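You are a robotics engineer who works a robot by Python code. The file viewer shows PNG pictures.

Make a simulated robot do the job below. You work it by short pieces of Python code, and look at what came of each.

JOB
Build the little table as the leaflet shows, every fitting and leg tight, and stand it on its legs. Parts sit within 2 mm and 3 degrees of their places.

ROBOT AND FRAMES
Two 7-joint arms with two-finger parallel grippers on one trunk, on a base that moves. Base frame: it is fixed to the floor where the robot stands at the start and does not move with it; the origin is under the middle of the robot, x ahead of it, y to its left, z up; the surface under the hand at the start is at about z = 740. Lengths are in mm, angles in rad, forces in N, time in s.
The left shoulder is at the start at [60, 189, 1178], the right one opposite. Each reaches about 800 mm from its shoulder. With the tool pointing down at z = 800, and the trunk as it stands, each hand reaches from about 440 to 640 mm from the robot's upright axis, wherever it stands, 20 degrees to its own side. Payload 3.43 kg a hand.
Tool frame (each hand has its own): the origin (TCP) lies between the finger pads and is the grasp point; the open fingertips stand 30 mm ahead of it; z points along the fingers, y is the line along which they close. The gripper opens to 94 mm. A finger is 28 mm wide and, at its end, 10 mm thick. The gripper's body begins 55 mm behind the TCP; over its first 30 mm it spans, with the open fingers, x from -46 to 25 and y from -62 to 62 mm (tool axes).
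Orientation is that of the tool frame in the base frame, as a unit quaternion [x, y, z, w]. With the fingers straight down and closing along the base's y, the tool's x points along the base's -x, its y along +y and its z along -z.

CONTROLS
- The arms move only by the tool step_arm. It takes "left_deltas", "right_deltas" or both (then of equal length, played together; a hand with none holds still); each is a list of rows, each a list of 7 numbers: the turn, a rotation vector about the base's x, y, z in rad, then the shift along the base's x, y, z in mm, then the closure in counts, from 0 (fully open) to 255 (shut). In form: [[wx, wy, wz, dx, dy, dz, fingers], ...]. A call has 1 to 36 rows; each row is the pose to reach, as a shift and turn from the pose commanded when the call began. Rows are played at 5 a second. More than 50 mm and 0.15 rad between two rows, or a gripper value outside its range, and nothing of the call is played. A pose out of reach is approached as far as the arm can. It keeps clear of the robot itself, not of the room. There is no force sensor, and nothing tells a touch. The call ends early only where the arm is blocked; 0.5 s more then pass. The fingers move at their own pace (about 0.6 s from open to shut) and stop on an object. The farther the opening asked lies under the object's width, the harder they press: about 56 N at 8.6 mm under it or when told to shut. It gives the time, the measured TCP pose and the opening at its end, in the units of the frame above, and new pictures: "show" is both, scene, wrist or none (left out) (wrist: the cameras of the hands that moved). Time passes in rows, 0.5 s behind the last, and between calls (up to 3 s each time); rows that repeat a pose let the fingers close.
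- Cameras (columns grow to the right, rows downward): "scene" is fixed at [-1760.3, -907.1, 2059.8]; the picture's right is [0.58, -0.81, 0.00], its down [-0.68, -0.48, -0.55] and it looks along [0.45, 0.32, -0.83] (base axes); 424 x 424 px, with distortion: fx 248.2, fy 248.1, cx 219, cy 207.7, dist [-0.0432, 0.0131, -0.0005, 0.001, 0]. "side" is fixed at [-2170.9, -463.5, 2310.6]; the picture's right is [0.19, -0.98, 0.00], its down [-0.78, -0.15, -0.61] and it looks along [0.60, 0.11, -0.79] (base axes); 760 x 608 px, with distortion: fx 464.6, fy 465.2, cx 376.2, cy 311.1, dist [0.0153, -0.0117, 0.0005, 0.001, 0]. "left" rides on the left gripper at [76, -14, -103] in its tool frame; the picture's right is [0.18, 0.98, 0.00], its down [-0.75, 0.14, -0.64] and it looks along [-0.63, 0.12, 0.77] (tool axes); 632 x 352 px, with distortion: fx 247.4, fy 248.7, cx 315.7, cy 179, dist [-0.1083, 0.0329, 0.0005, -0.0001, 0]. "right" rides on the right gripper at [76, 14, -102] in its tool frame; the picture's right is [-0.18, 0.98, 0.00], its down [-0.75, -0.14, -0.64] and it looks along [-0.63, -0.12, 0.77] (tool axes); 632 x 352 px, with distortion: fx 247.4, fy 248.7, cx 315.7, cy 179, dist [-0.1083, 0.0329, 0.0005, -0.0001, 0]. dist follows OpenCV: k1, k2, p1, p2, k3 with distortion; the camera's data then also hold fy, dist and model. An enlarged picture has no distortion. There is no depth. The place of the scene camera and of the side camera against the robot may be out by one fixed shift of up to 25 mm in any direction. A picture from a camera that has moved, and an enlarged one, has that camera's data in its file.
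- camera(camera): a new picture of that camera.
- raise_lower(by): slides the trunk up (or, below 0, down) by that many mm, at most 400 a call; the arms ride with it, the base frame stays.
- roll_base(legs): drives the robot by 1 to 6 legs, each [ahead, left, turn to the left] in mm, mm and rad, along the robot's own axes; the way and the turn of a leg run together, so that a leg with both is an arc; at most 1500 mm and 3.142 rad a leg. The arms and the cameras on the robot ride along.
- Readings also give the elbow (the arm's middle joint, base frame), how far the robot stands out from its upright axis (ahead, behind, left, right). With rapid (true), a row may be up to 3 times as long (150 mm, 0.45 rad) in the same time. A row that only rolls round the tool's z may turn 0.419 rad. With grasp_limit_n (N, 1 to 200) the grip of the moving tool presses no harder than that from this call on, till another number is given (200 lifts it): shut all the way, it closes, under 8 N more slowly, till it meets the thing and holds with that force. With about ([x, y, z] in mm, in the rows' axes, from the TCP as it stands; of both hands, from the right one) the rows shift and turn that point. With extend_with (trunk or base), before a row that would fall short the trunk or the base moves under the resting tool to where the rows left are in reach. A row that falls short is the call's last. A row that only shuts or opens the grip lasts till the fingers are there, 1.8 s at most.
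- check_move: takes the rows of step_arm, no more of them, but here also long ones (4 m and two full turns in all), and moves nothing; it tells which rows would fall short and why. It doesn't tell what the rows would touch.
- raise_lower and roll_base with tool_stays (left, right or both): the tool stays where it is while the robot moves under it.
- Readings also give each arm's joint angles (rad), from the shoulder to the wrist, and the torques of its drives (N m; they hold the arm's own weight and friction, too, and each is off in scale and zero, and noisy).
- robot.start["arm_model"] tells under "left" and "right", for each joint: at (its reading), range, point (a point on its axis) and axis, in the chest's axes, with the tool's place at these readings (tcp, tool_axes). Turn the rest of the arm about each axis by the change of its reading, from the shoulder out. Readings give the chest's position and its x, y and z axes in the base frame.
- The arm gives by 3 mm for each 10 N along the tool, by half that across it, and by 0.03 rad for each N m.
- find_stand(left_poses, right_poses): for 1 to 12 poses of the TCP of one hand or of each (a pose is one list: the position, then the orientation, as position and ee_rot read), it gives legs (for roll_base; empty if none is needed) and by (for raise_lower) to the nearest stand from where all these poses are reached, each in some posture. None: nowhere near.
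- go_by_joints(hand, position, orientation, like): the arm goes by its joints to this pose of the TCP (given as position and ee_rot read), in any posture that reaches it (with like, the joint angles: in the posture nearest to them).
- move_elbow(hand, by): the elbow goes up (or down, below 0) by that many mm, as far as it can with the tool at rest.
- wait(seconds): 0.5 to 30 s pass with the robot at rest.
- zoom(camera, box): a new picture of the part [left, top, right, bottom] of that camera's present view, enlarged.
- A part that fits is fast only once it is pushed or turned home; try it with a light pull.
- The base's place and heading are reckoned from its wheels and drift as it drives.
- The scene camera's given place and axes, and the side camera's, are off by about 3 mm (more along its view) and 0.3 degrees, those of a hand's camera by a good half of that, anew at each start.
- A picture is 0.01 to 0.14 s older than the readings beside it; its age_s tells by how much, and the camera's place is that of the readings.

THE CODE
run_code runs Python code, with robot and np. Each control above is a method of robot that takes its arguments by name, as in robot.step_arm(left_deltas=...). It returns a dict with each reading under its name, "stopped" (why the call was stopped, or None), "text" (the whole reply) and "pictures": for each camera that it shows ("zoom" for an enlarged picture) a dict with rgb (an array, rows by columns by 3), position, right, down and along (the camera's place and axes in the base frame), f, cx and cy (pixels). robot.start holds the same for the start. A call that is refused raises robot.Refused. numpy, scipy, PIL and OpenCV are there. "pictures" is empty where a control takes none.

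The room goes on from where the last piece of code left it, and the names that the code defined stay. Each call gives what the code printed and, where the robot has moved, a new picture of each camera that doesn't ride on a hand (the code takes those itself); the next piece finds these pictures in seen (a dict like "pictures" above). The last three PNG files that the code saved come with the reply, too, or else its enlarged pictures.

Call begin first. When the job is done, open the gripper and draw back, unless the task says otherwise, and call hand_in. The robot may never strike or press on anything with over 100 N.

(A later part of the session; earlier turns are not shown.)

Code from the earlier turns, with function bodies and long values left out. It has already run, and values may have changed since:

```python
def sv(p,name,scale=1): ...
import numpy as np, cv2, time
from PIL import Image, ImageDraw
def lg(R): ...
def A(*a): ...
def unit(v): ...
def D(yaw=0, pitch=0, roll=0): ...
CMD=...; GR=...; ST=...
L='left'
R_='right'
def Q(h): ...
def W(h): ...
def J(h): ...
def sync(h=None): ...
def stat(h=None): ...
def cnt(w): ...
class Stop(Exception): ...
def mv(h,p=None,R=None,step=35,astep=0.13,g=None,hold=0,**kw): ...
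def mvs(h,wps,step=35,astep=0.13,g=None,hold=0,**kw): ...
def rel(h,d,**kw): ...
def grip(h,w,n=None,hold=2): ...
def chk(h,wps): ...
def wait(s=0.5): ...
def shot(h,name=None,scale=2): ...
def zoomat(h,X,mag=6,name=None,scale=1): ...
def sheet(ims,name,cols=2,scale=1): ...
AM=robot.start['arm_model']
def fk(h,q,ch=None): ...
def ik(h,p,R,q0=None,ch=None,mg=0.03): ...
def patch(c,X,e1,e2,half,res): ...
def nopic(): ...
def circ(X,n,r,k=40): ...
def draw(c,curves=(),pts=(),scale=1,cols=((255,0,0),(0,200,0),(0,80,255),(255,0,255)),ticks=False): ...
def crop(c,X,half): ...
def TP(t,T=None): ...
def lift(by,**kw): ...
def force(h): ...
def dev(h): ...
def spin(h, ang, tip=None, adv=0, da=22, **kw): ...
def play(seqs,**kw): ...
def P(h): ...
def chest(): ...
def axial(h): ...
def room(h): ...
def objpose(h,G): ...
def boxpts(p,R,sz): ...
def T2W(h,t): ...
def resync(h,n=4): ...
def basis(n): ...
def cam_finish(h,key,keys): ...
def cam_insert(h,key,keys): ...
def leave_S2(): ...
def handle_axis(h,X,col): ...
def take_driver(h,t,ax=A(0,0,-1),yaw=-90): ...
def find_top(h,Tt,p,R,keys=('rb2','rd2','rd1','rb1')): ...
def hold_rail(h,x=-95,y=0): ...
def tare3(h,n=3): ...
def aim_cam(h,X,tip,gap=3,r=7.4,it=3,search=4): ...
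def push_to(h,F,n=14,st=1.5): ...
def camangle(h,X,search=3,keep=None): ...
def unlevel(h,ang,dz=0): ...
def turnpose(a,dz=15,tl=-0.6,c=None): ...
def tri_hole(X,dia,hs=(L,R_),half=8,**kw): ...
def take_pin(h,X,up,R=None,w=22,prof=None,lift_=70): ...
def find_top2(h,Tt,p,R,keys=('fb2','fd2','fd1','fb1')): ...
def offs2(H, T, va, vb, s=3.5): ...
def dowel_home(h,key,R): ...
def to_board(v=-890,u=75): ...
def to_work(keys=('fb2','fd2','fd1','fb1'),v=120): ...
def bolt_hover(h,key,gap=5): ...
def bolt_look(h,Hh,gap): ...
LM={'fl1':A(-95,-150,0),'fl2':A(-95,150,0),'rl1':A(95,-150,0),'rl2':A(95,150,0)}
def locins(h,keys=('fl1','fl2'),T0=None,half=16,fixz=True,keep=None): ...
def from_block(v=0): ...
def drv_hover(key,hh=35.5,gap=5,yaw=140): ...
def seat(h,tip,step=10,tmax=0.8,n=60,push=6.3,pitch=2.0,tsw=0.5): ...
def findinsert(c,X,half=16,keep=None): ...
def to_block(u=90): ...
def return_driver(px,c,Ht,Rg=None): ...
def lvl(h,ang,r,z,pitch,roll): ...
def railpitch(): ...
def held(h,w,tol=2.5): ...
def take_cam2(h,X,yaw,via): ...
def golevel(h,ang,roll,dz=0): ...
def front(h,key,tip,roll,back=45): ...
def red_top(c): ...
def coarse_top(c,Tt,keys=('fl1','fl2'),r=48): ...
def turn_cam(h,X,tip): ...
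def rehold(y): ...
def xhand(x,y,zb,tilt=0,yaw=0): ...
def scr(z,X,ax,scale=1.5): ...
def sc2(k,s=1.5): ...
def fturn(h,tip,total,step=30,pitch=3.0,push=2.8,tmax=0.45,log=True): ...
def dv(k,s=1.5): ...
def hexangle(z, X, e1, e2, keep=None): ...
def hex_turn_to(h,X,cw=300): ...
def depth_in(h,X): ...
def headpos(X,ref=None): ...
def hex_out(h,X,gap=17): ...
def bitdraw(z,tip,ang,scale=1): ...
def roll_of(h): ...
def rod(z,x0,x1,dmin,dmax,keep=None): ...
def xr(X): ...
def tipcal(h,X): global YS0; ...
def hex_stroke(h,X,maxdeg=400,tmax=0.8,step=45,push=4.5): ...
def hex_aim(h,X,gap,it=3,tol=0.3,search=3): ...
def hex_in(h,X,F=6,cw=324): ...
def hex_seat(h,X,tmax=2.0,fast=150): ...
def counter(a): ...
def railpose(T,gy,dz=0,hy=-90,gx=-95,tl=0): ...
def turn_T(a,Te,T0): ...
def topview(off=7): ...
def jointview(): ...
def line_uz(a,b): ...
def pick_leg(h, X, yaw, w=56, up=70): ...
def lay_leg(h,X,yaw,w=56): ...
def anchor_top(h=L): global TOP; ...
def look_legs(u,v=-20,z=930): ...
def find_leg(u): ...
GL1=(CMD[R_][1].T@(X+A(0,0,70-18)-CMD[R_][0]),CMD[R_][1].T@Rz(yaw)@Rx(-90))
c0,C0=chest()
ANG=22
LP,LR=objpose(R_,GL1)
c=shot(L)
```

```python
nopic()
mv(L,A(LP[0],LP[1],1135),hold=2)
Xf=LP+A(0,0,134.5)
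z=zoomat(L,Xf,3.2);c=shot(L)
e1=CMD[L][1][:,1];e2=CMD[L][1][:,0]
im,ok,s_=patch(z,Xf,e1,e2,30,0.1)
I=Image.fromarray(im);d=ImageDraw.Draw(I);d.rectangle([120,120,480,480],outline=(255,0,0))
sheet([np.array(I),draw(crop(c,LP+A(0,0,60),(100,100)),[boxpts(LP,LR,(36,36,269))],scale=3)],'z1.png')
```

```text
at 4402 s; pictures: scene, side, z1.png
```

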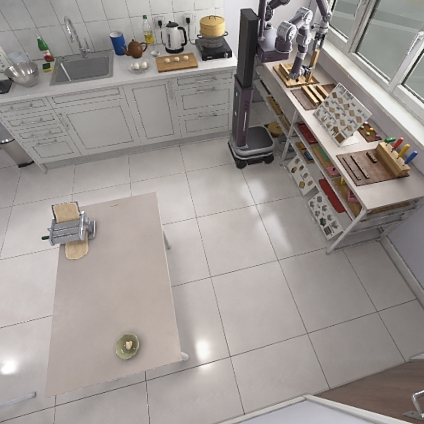

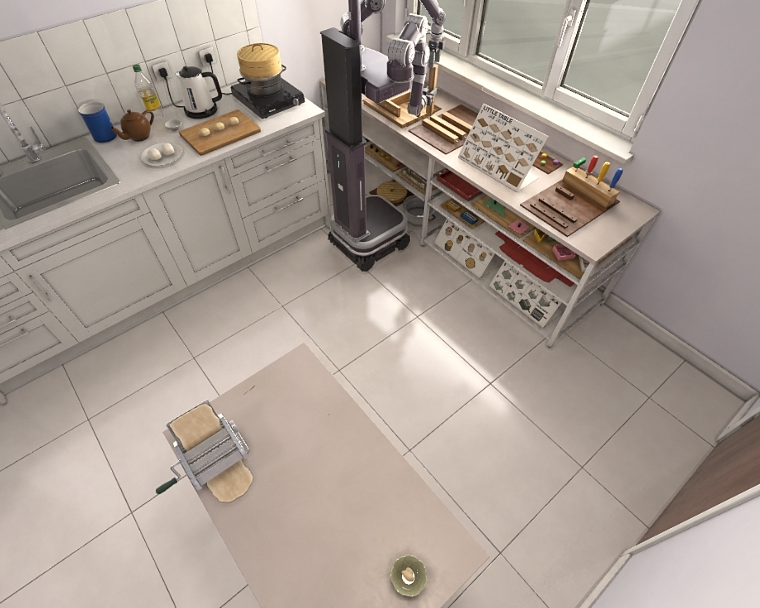

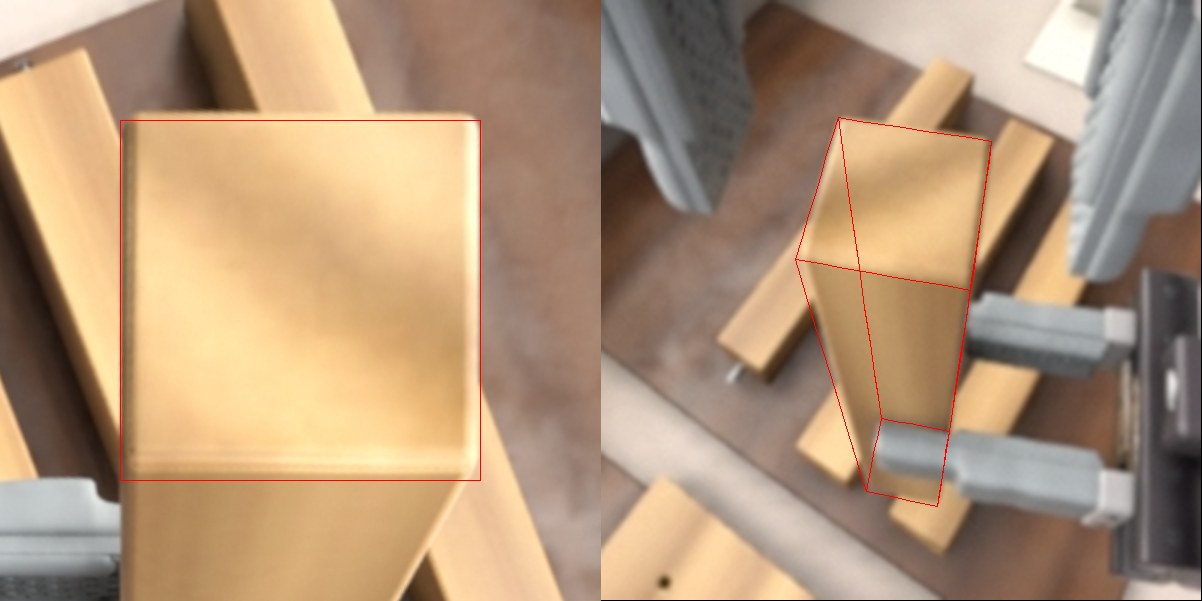

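```python
nopic()
e2=CMD[L][1][:,0]
pg=LP-0.6*e2+A(0,0,134.5-45)
grip(L,58,n=200);tare3(L,2);tare3(R_,2)
for dz in (55,35,15,0):
    mv(L,pg+A(0,0,dz),step=10,hold=1);print(dz,np.round(axial(L),1),dev(L),force(R_).round(1))
    if axial(L)[0]>10: raise Stop('touch')
print('grip',grip(L,0,hold=6),dev(L),dev(R_),force(L).round(1),force(R_).round(1))
c=shot(L,'z1.png')
```

```text
55 [-1.  -0.4] [-0.15  1.71 -0.4 ] [ 0.6  0.8 -1.8]
35 [-1.4 -0.8] [ 0.39  0.71 -0.8 ] [-0.9  0.1  1.4]
15 [ 0.7 -1.7] [ 0.95  0.41 -1.7 ] [-0.3 -0.6 -0. ]
0 [-0.9 -2.4] [-0.17  0.86 -2.4 ] [-0.1 -0.4  0.9]
grip 40.2 [-1.17  0.31 -1.7 ] [ 0.83 -0.81  0.3 ] [-1.9  2.1  1.4] [-1.7  1.   0.9]
at 4409 s; pictures: scene, side, z1.png
```

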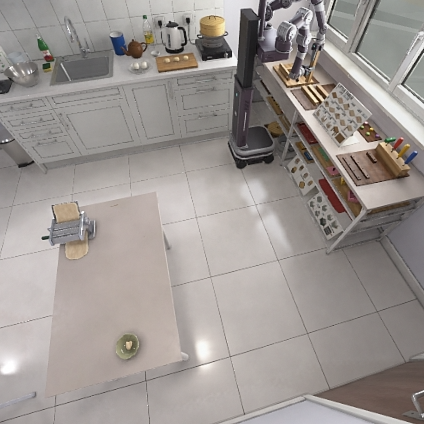

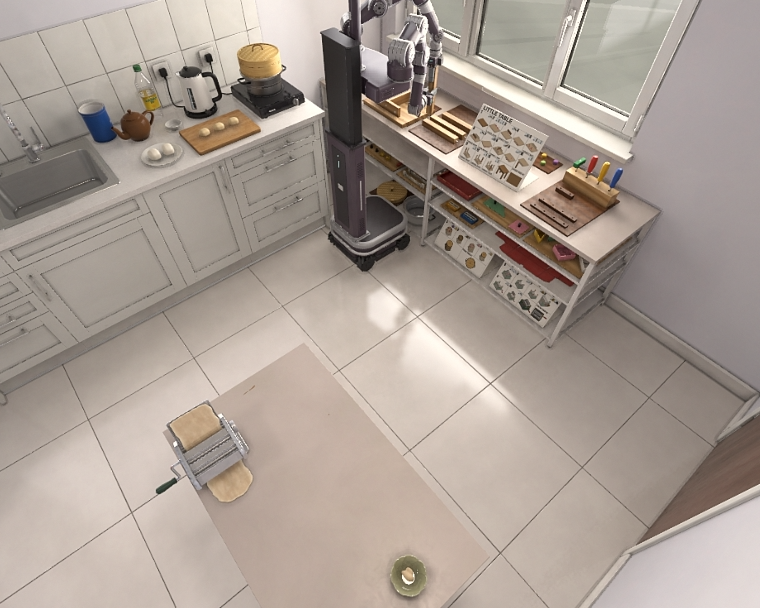

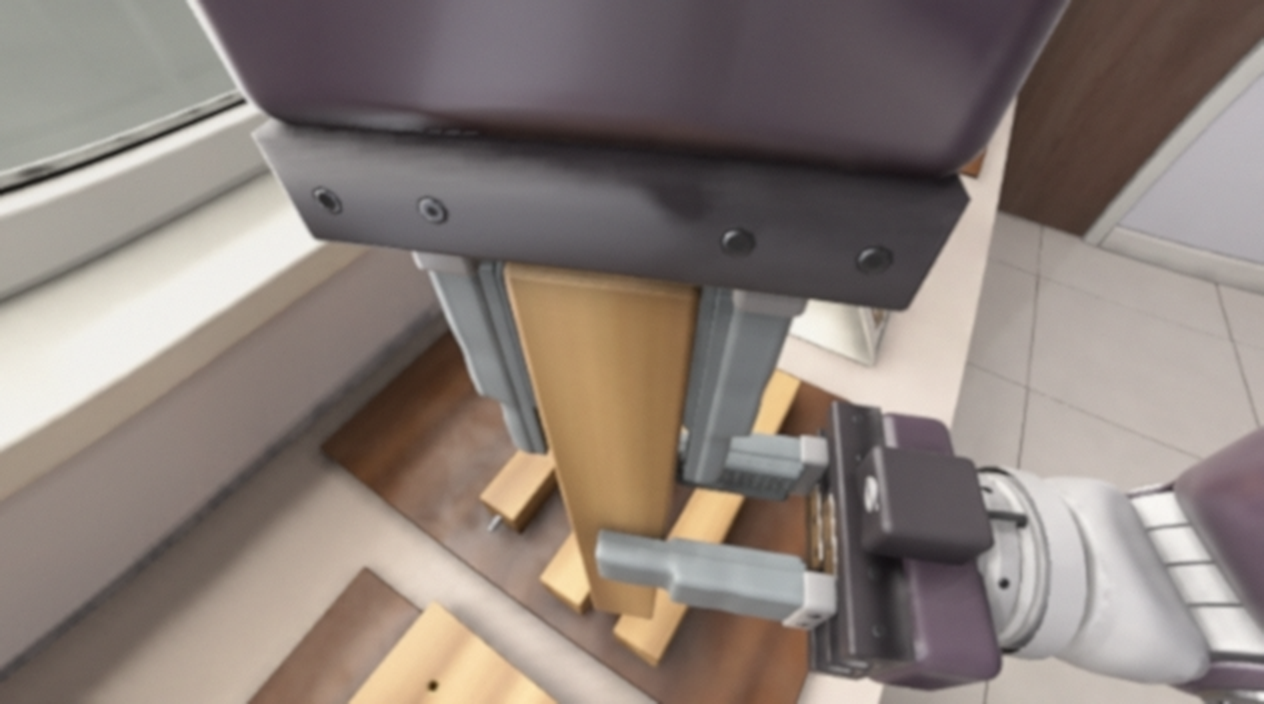

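```python
nopic()
grip(R_,66,hold=3);held(L,40,2)
mv(R_,*lvl(R_,ANG,370,965,90,0),step=12)
mv(R_,*lvl(R_,ANG-8,345,960,80,0),step=15,astep=.06)
rel(L,(0,0,100),step=20,hold=1);held(L,40,2)
mv(R_,*lvl(R_,12,340,960,45,0),step=20,astep=.08,g=cnt(94),hold=2)
stat()
c=shot(R_);Xb=T2W(L,(0,0,224.5));sv(dict(rgb=draw(c,[boxpts(T2W(L,(0,0,90)),CMD[L][1],(36,36,269))],scale=2)),'z1.png');print(Xb,c['position'])
z=zoomat(R_,Xb+A(0,0,-5),5);sv(z,'z2.png',1.5)
```

```text
left p [ 562.59   98.3  1152.1 ] err [ 2.09  0.54 -2.4 ] rerr [-0.18 -0.31  0.18] w 40.2 q [-0.5   0.78 -0.06  1.69  0.    0.72 -0.69]
right p [498.47   7.33 960.3 ] err [ 0.04 -1.    0.3 ] rerr [-0.07 -0.01  0.26] w 93.9 q [-0.21  0.58  1.32  1.49  0.   -1.04 -0.  ]
base [101.9  124.82  -0.  ] chest z 1327.6 t 4416.7
[561.73  97.05 930.  ] [377.8   -4.2  979.11]
at 4417 s; pictures: scene, side, z1.png, z2.png
```

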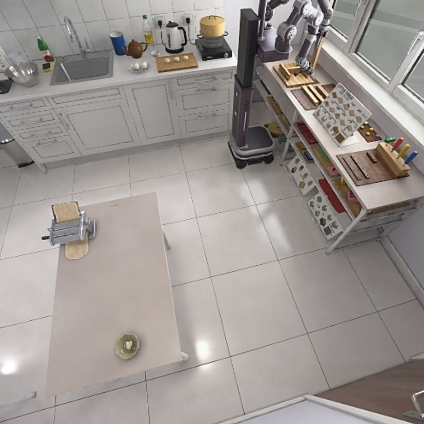

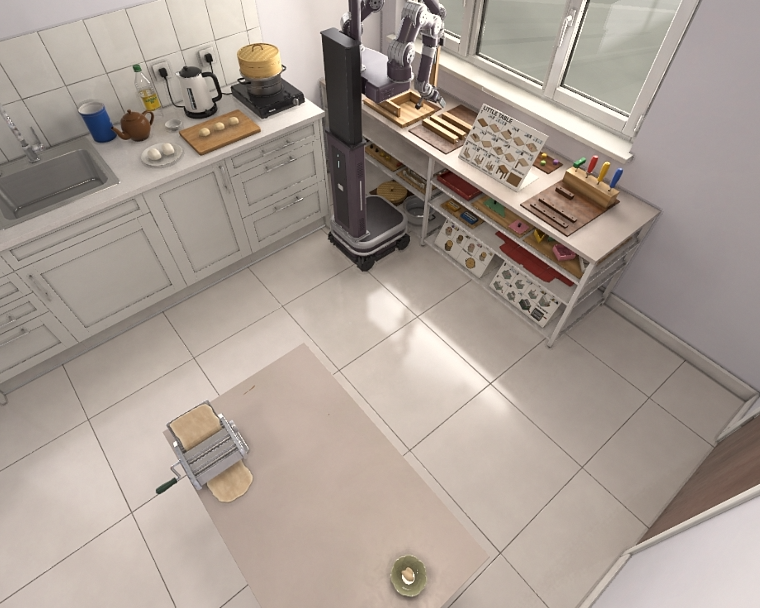

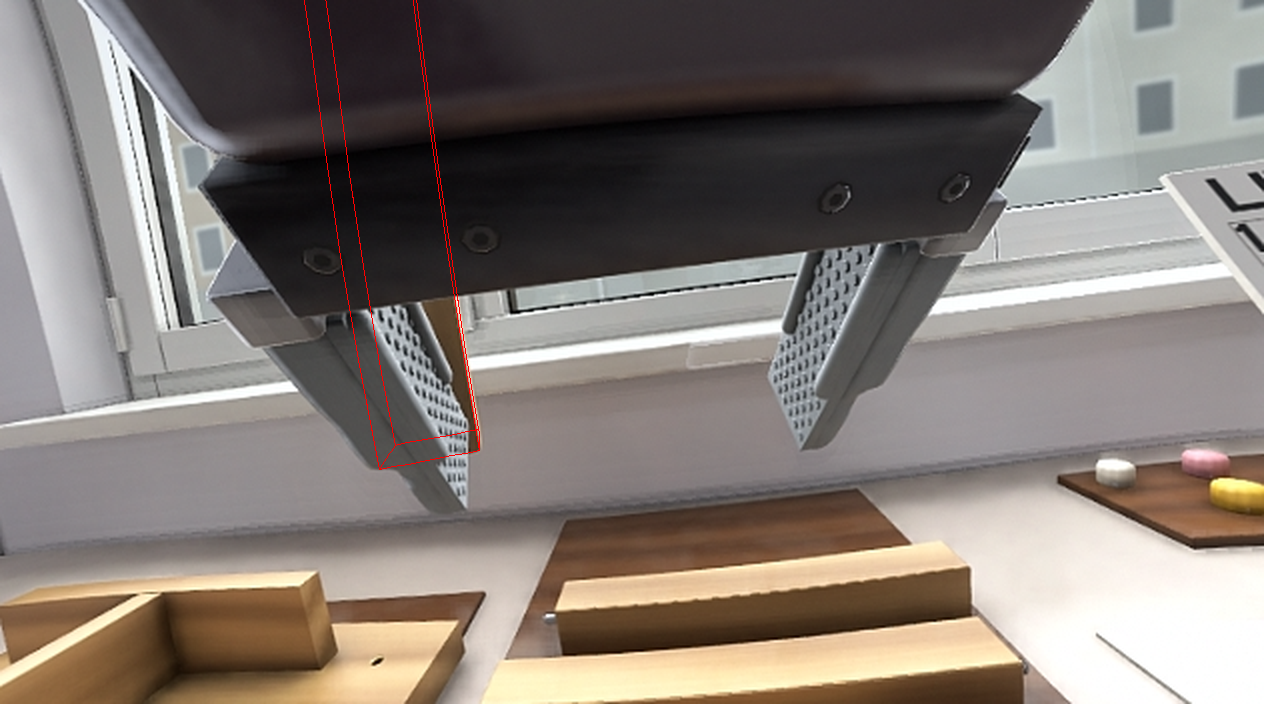

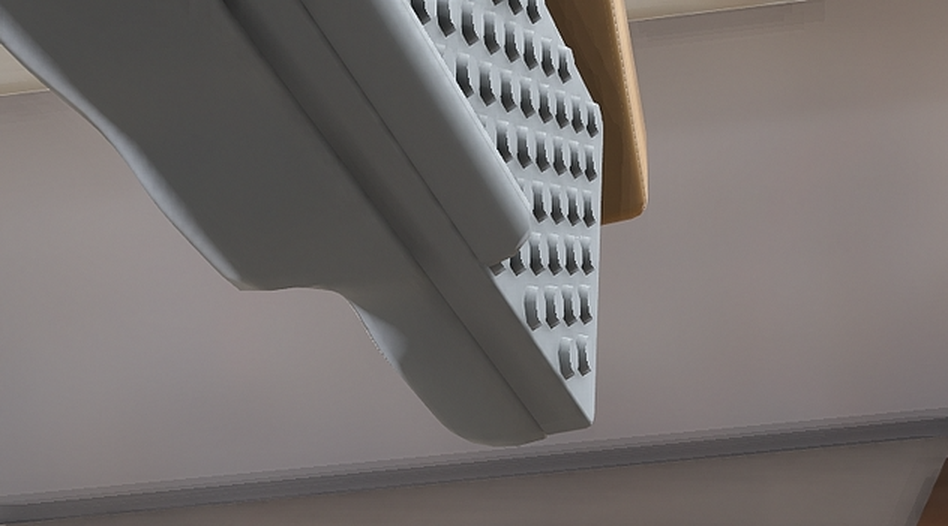

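```python
nopic()
mv(R_,A(482,42,908),D(30,42),step=20,astep=.08,hold=2)
c=shot(R_);sv(dict(rgb=draw(c,[boxpts(T2W(L,(0,0,90)),CMD[L][1],(36,36,269))],scale=2)),'z1.png');print(Xb,c['position'])
z=zoomat(R_,Xb+A(0,0,-5),6);sv(z,'z2.png',1.5)
```

```text
[561.73  97.05 930.  ] [371.81  -6.08 932.88]
at 4418 s; pictures: scene, side, z1.png, z2.png
```

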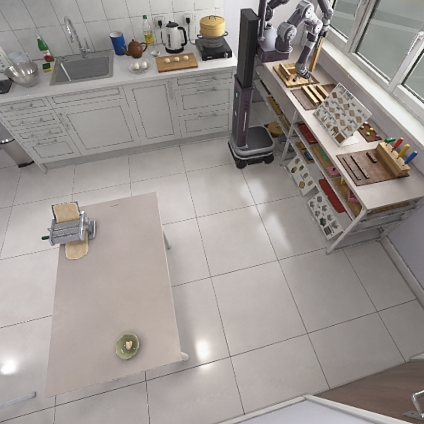

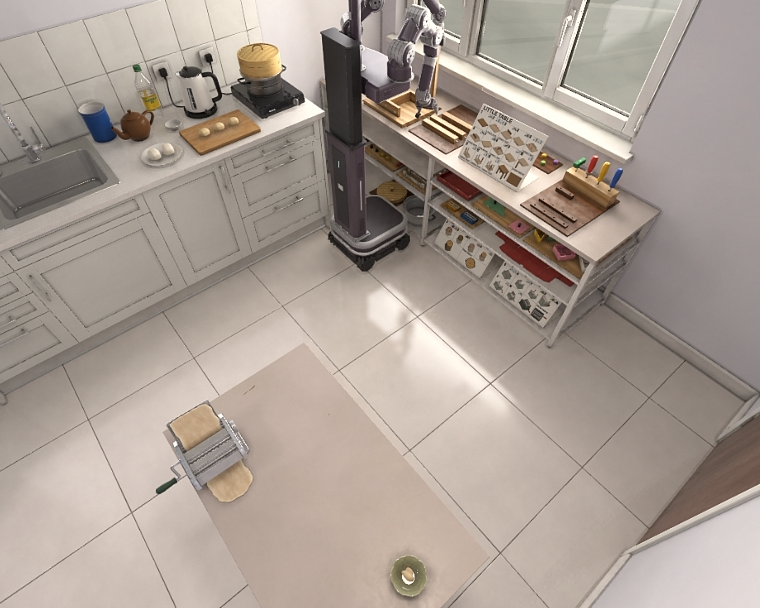

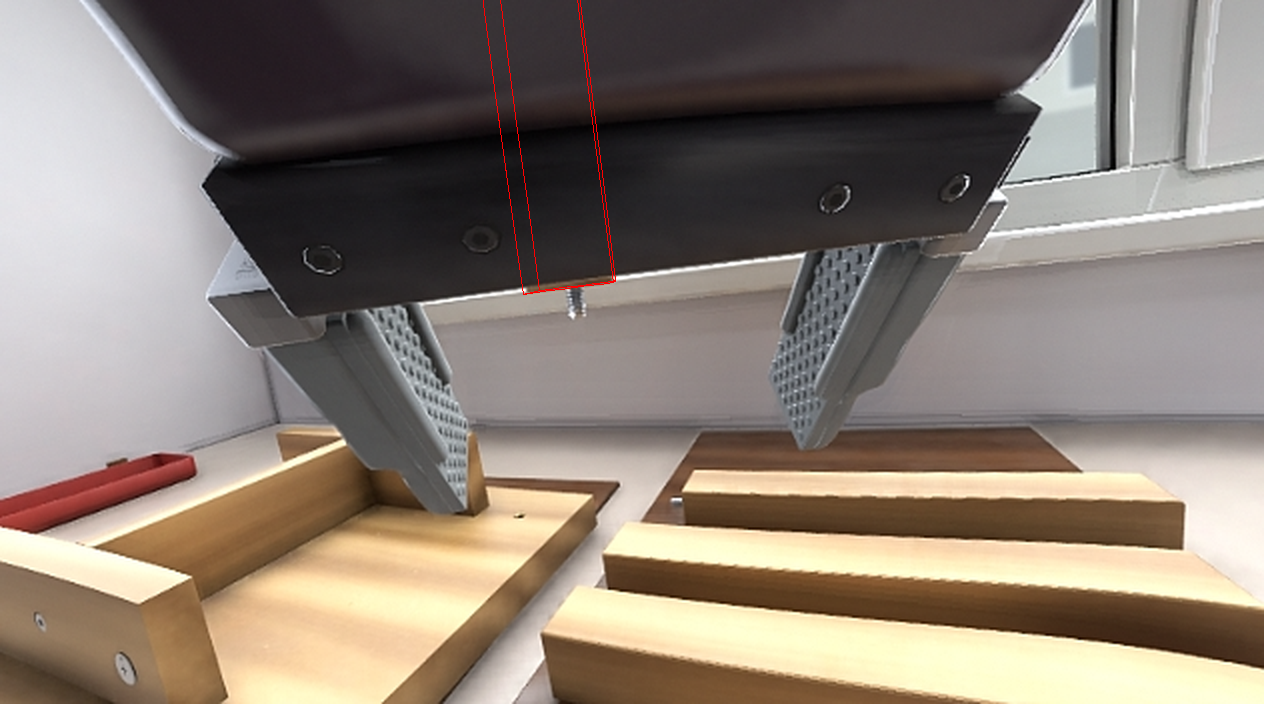

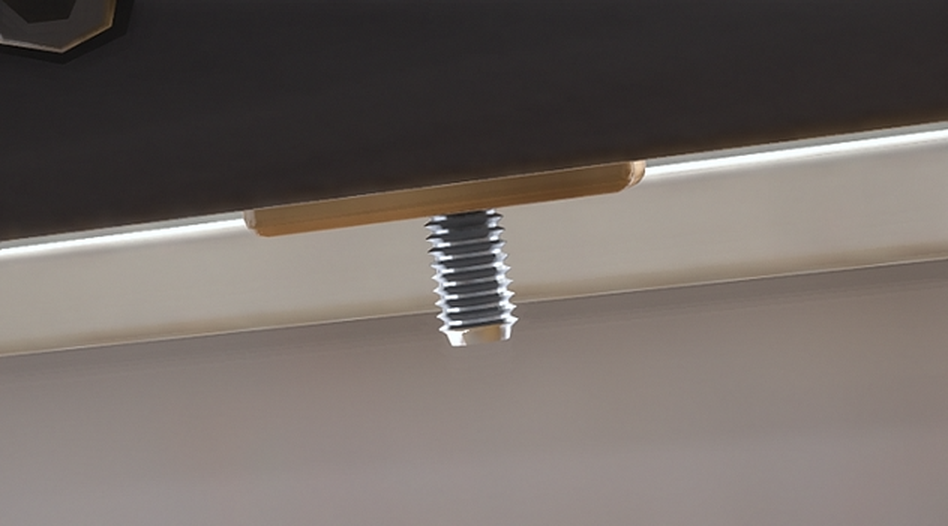

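```python
nopic()
mv(R_,A(482,42,922),D(30,49),step=20,astep=.08,hold=2)
resync(L)
def vpatch(c,X,half=22,res=0.08):
    d=A(X)-c['position'];d[2]=0;d=unit(d);e1=np.cross(d,[0,0,1.]);im,ok,s=patch(c,X,e1,A(0,0,-1),half,res);return im,e1
print(room(L))
p0,R0=CMD[L];ims=[];obs=[]
for k,a in enumerate((0,90,90,-270)):
    if a: spin(L,a)
    play({L:[(*CMD[L],GR[L])]*2})
    X=CMD[L][0]+CMD[L][1]@A(0,0,228);z=zoomat(R_,X,6);im,e1=vpatch(z,X,28,0.1)
    I=Image.fromarray(im);d=ImageDraw.Draw(I);d.line([280,0,280,560],fill=(255,0,0));d.line([0,280,560,280],fill=(255,0,0));ims.append(np.array(I))
    obs.append((z,X,e1,CMD[L][1].copy(),P(L),Q(L)));print(a,dev(L),CMD[L][1].T@e1,(P(L)+Q(L)@A(0,0,228)-X)@e1)
sheet(ims,'z1.png',2)
```

```text
resync left [ 0.65  0.19 -0.87] [-0.18 -0.28  0.18]
(np.float64(124.1026584253363), np.float64(202.48328479923293))
0 [0.53 0.72 0.17] [-0.99  0.11  0.01] -0.3032091901927028
90 [1.02 0.49 0.38] [0.11 0.99 0.01] -0.23677301186401026
Traceback (most recent call last):
  File "code340", line 9, in <module>
    if a: spin(L,a)
          ~~~~^^^^^
Stop: CHECK: left hand would fall short: row 3, 4, 5, 6 (row 3: joint 7 at its end (1 is at the shoulder); short by 2.0 mm and 0.175 rad; another posture of the arm reaches the last pose; with extend_with the robot looks for a place from which the rows are in reach)
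at 4424 s; pictures: scene, side
```

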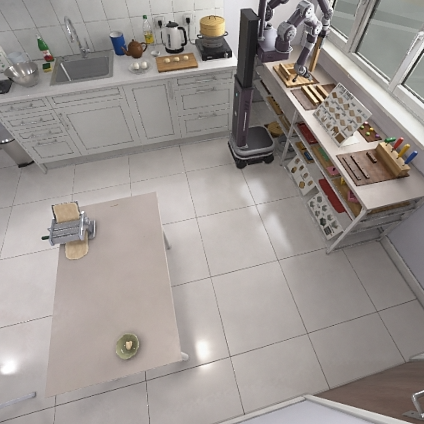

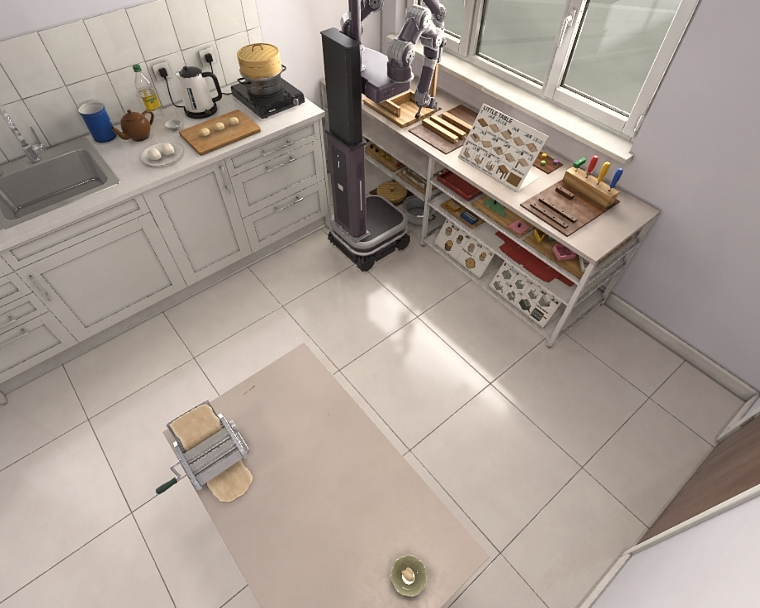

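```python
nopic()
for k,a in enumerate((-180,-90)):
    if a: spin(L,a)
    play({L:[(*CMD[L],GR[L])]*2})
    X=CMD[L][0]+CMD[L][1]@A(0,0,228);z=zoomat(R_,X,6);im,e1=vpatch(z,X,28,0.1)
    I=Image.fromarray(im);d=ImageDraw.Draw(I);d.line([280,0,280,560],fill=(255,0,0));d.line([0,280,560,280],fill=(255,0,0));ims.append(np.array(I))
    obs.append((z,X,e1,CMD[L][1].copy(),P(L),Q(L)));print(a,dev(L),CMD[L][1].T@e1,(P(L)+Q(L)@A(0,0,228)-X)@e1)
sheet(ims,'z1.png',2);print(W(L))
c=shot(L);z=zoomat(L,T2W(L,(18,0,224)),6);sv(dict(rgb=draw(z,[boxpts(T2W(L,(0,0,90)),Q(L),(36,36,269))],scale=1.5)),'z2.png')
```

```text
-180 [ 0.83 -1.91  0.47] [-0.11 -0.99  0.01] 2.1690607458129016
-90 [ 0.29 -0.48  0.88] [ 0.99 -0.11  0.01] -0.005342606970298284
40.2
at 4430 s; pictures: scene, side, z1.png, z2.png
```

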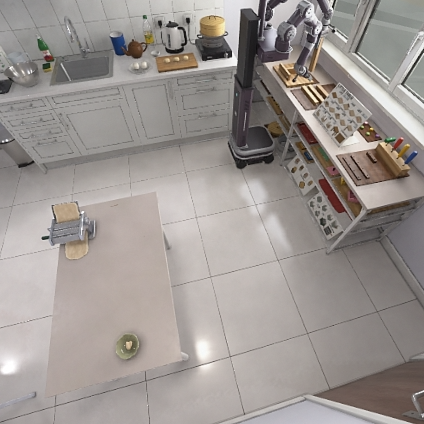

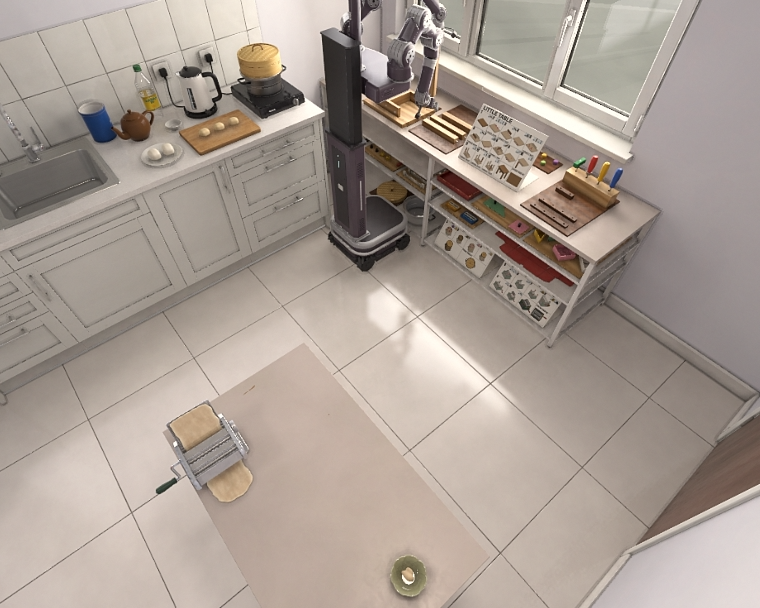

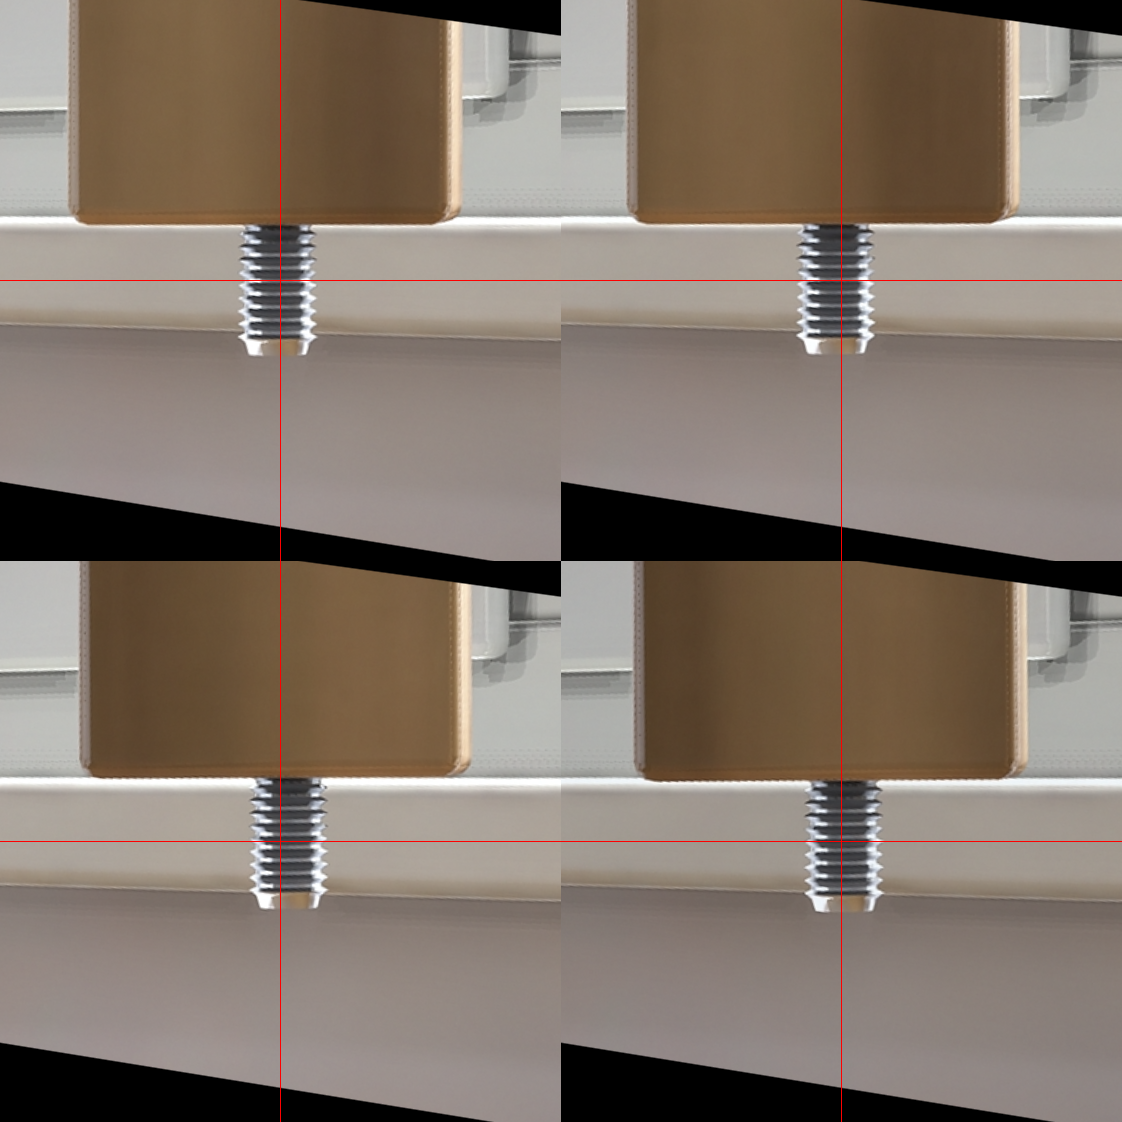

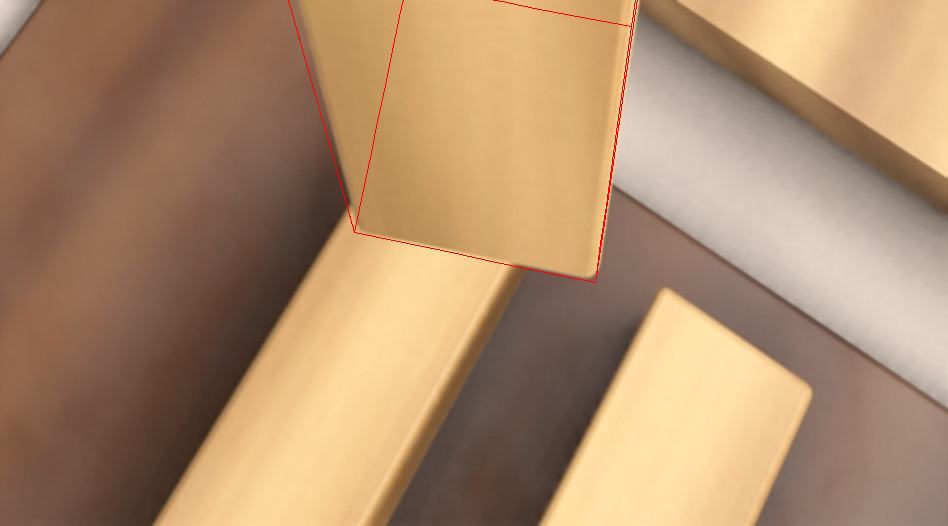

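```python
nopic()
TIP=A(0.2,-0.4,235.)
def look_pose(X,yaw,dist=215,el=22,pitch=40):
    R=D(yaw,pitch);cam=A(X)-dist*A(np.cos(np.radians(yaw)),np.sin(np.radians(yaw)),-np.tan(np.radians(el)))
    return cam-R@A(76,14,-102),R
spin(L,112)
print(np.degrees(lg(CMD[L][1]@D(0).T)))
Xi=TP(LM['fl1']);print(Xi)
mv(R_,A(450,20,930),D(30,40),step=20)
mv(L,A(Xi[0],Xi[1],1150),D(0),step=20,hold=2);resync(L);mv(L,A(Xi[0],Xi[1],1150),D(0),hold=2)
p,R=look_pose(Xi,50);print(p,chk(R_,[(p,R)]),ik(R_,p,R))
c=shot(L);sv(dict(rgb=draw(c,pts=[TP(LM[k]) for k in LM],scale=2)),'z1.png');print(room(L))
```

```text
[-0.18 -0.28  0.18]
[454.33 214.88 770.9 ]
resync left [ 0.4  -0.17  0.33] [ 0.26 -0.02 -0.1 ]
[406.42 136.01 828.48] every row is in reach (array([-0.55,  1.17,  1.2 ,  1.08, -0.25, -0.99, -0.11]), 1.4555720632742512e-05)
(np.float64(181.39843793841862), np.float64(145.1875052861506))
at 4438 s; pictures: scene, side, z1.png
```

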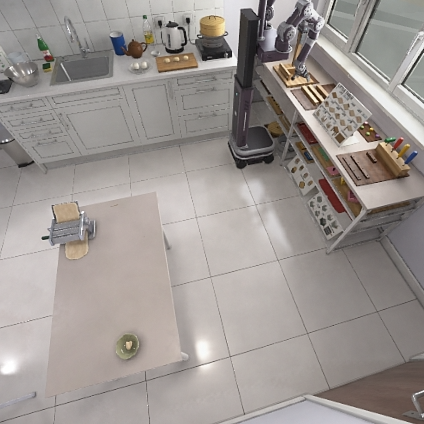

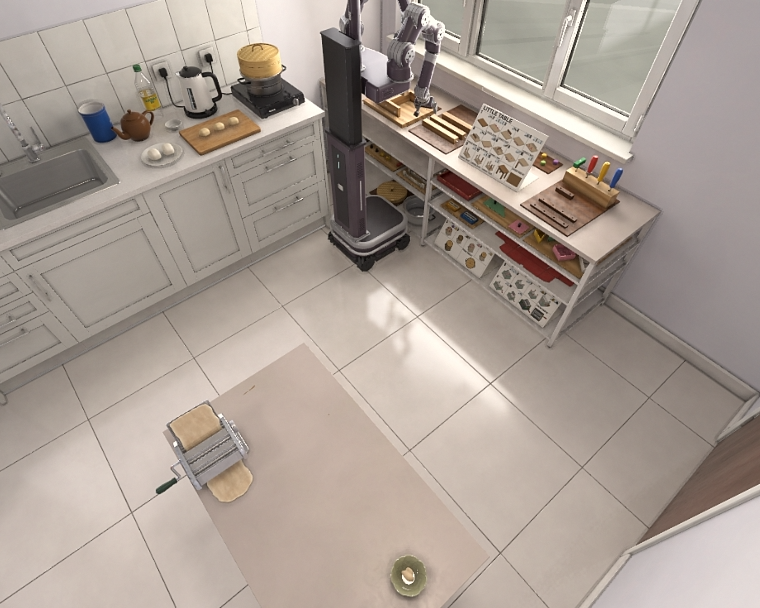

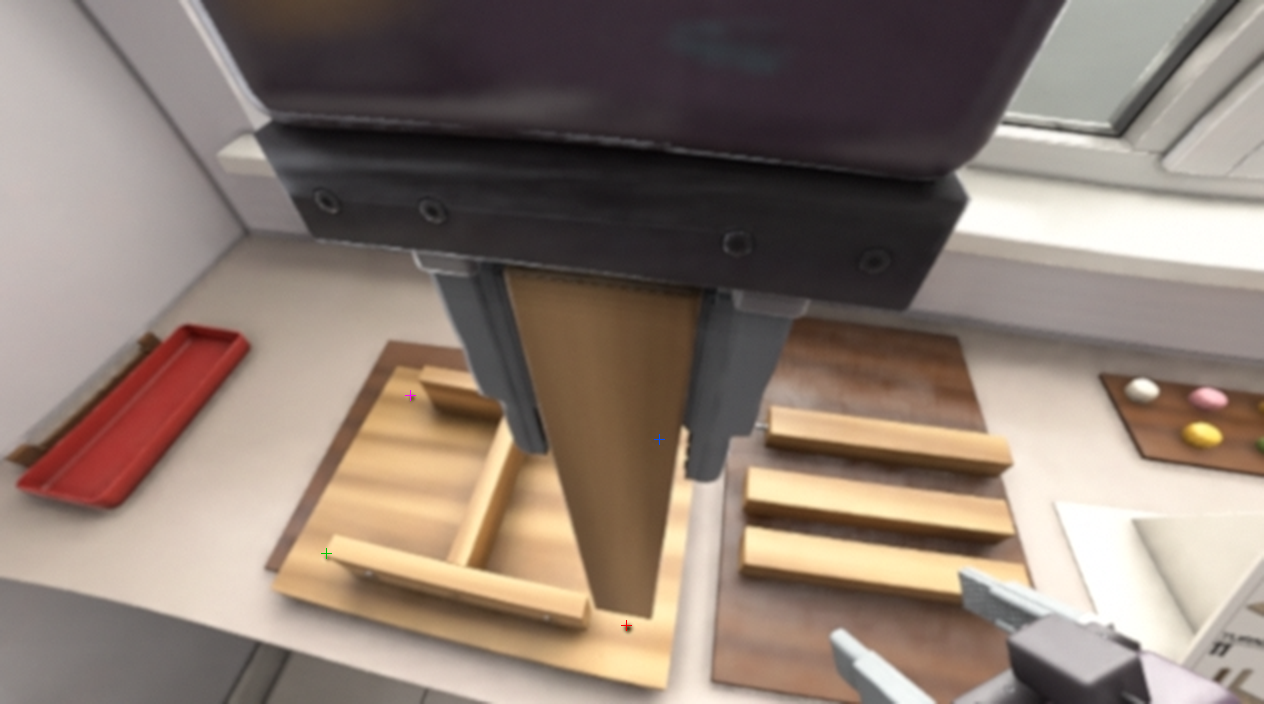

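```python
nopic()
z=zoomat(L,Xi,6);f=findinsert(z,Xi,10);print('ins by left',f[0]-Xi if f else None)
def tipto(X,R=None,**kw):
    R=CMD[L][1] if R is None else R
    return mv(L,A(X)-R@TIP,R,**kw)
spin(L,-135)
tipto(Xi+A(0,0,70),D(135),step=20)
mv(R_,*look_pose(Xi,50),step=20,astep=.08,hold=1)
tipto(Xi+A(0,0,25),step=12,hold=1);resync(L);tipto(Xi+A(0,0,20),D(135),hold=2);tare3(L,2);tipto(Xi+A(0,0,6),step=5,hold=2)
print(dev(L),axial(L),room(L))
c=shot(R_);sv(dict(rgb=draw(c,pts=[Xi],scale=2)),'z1.png')
z=zoomat(R_,Xi+A(0,0,6),6);sv(dict(rgb=draw(z,[circ(Xi,(0,0,1),4.6),circ(T2W(L,TIP),(0,0,1),3)],scale=2)),'z2.png')
```

```text
ins by left [-1.77 -0.57  0.  ]
resync left [-1.13 -0.17 -0.08] [ 0.34 -0.   -0.12]
[ 0.03  1.33 -0.3 ] (0.5199722064416652, -0.3007353466666699) (np.float64(315.98622401464905), np.float64(10.599719209920233))
at 4450 s; pictures: scene, side, z1.png, z2.png
```

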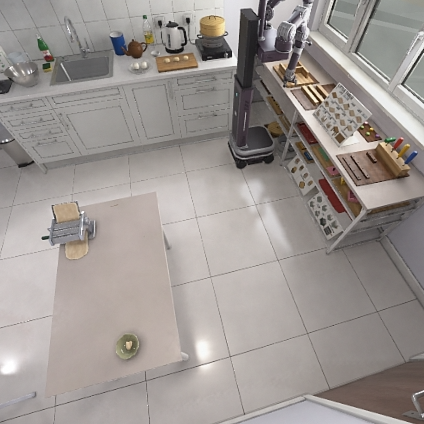

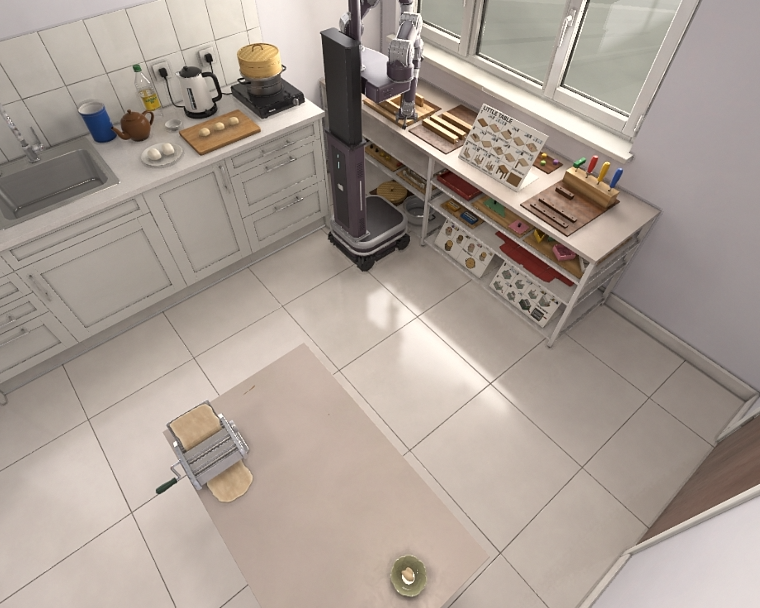

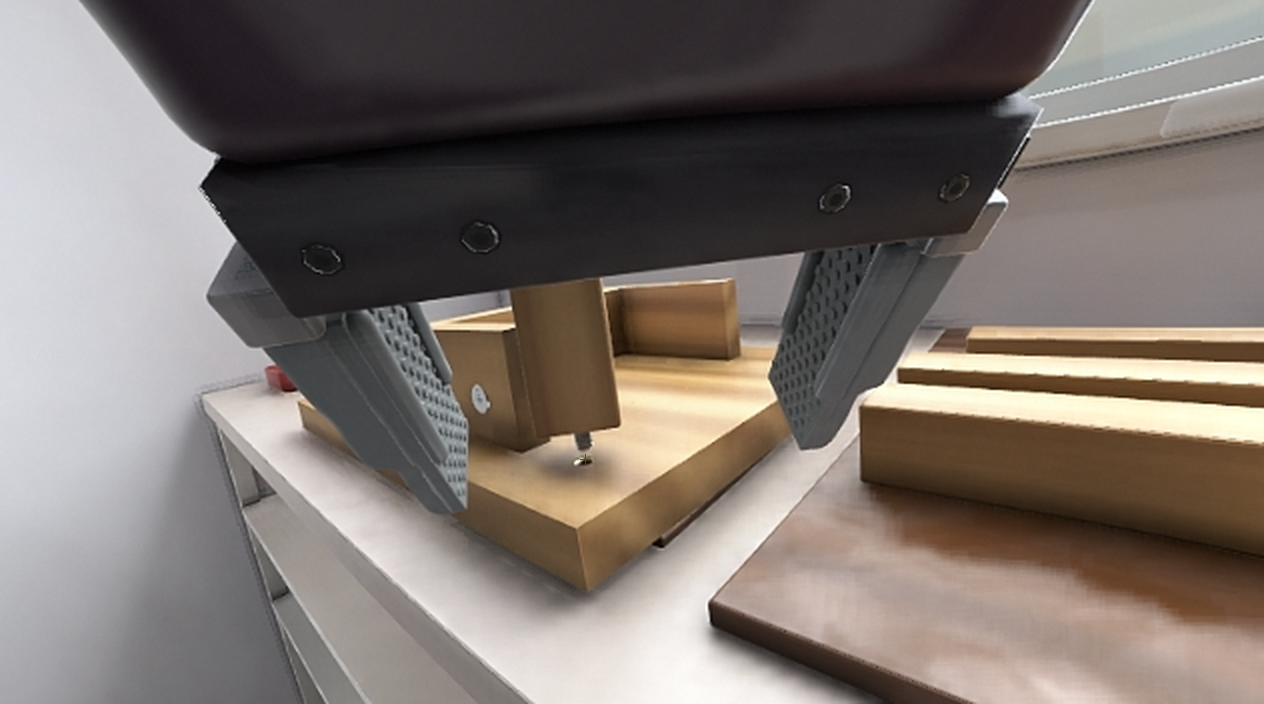

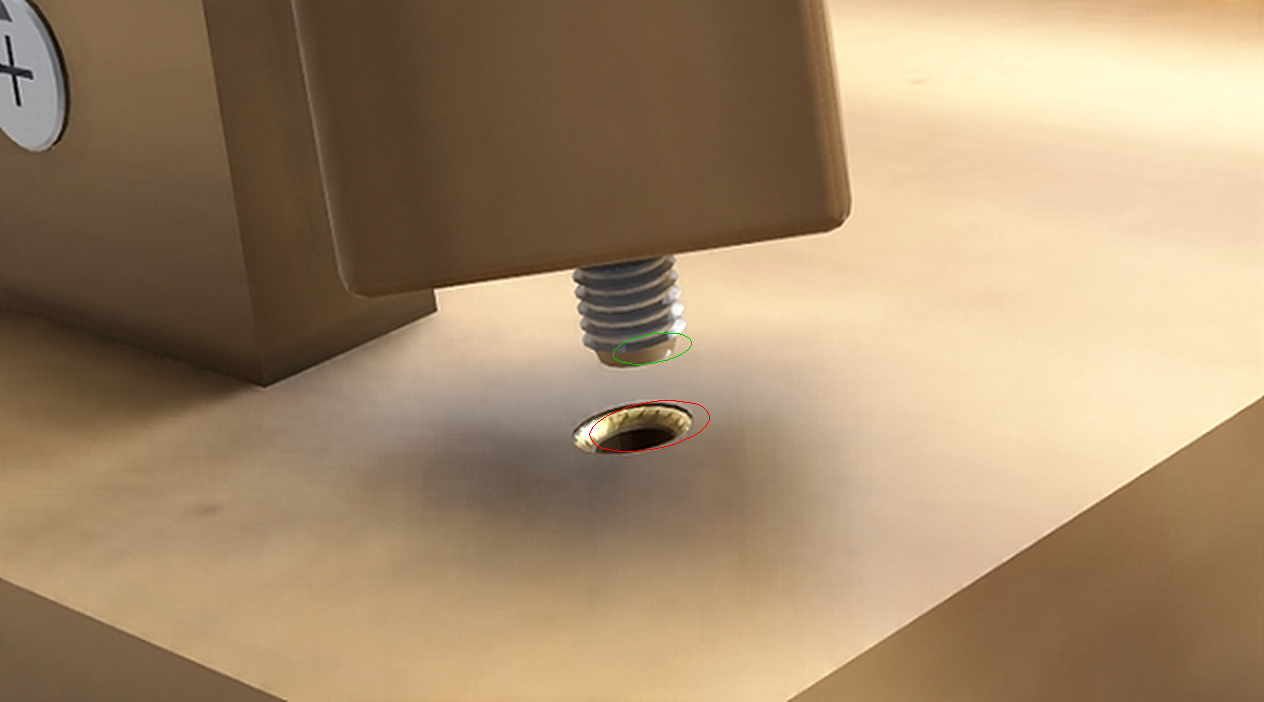

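```python
nopic()
tipto(Xi+A(0,0,3),step=5,hold=2)
def view2(X,yaws,h=R_,**kw):
    out=[];ims=[]
    for y in yaws:
        p,R=look_pose(X,y,**kw)
        if np.linalg.norm(p-CMD[h][0])>1: mv(h,p,R,step=20,astep=.1,hold=2)
        z=zoomat(h,X+A(0,0,5),6);im,e1=vpatch(z,X+A(0,0,4),14,0.05)
        I=Image.fromarray(im);d=ImageDraw.Draw(I)
        for k in range(-10,11): d.line([280+20*k,0,280+20*k,12 if k else 25],fill=(255,0,0));d.line([280+20*k,560,280+20*k,548 if k else 535],fill=(255,0,0))
        ims.append(np.array(I));out.append((z,e1))
    sheet(ims,'z1.png',len(ims));return out
V=view2(Xi,(50,110));print([v[1] for v in V],dev(L))
```

```text
[array([ 0.77, -0.64,  0.  ]), array([ 0.94,  0.34, -0.  ])] [ 0.16  0.48 -0.4 ]
at 4453 s; pictures: scene, side, z1.png
```

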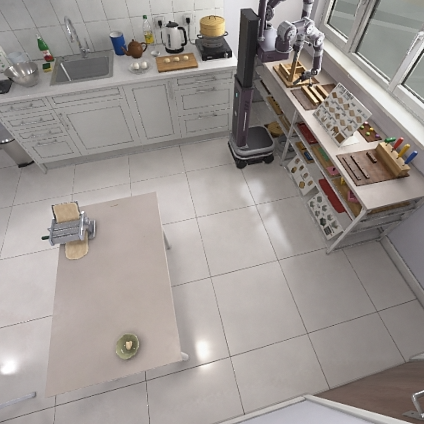

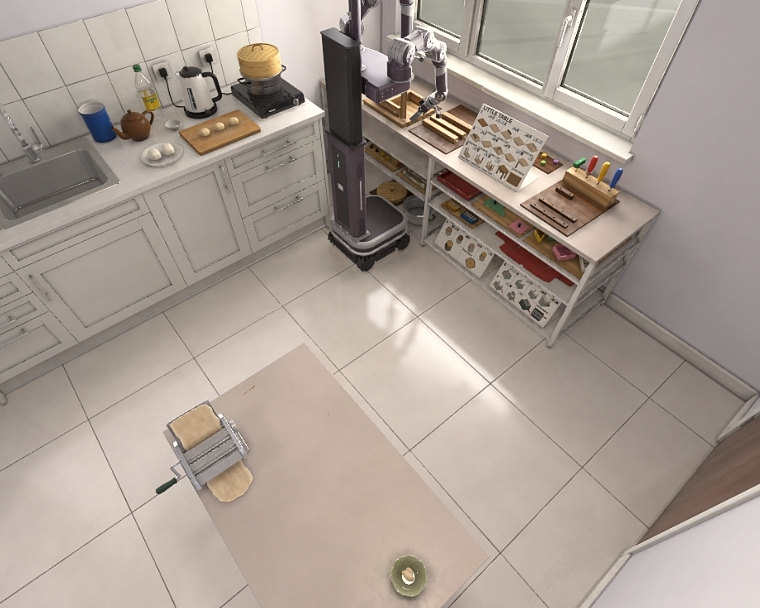

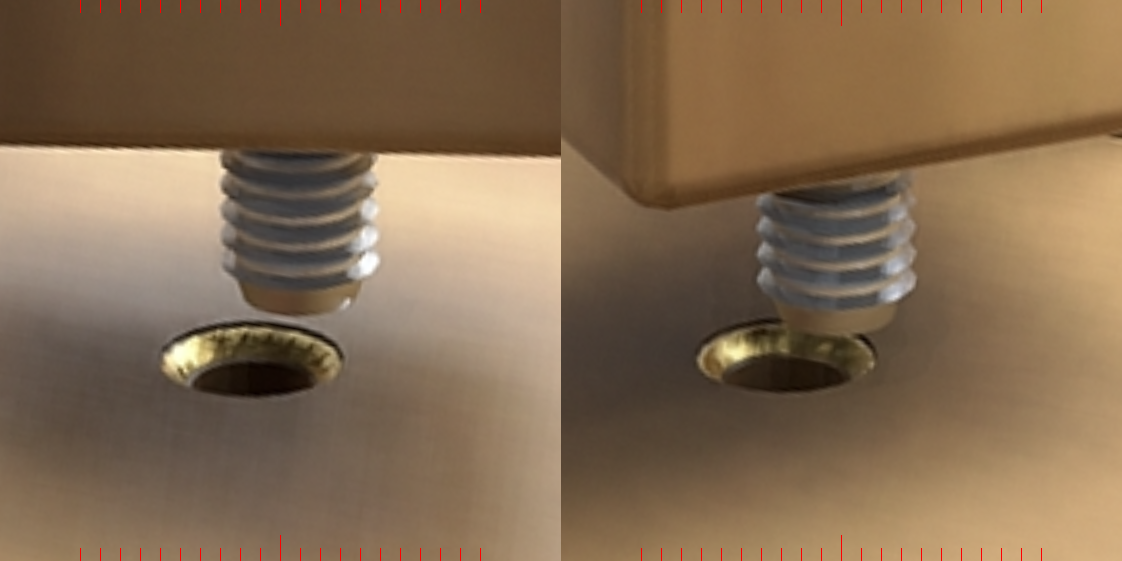

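```python
nopic()
Xa=Xi+A(-2.2,0.3,0)
tipto(Xa+A(0,0,1.5),step=5,hold=2)
V=view2(Xi,(110,));print(dev(L),np.degrees(lg(Q(L)@CMD[L][1].T)),axial(L))
```

```text
[0.96 1.34 1.3 ] [-0.12 -0.23 -0.08] (-1.274557099086062, 1.299264653333352)
at 4454 s; pictures: scene, side, z1.png
```

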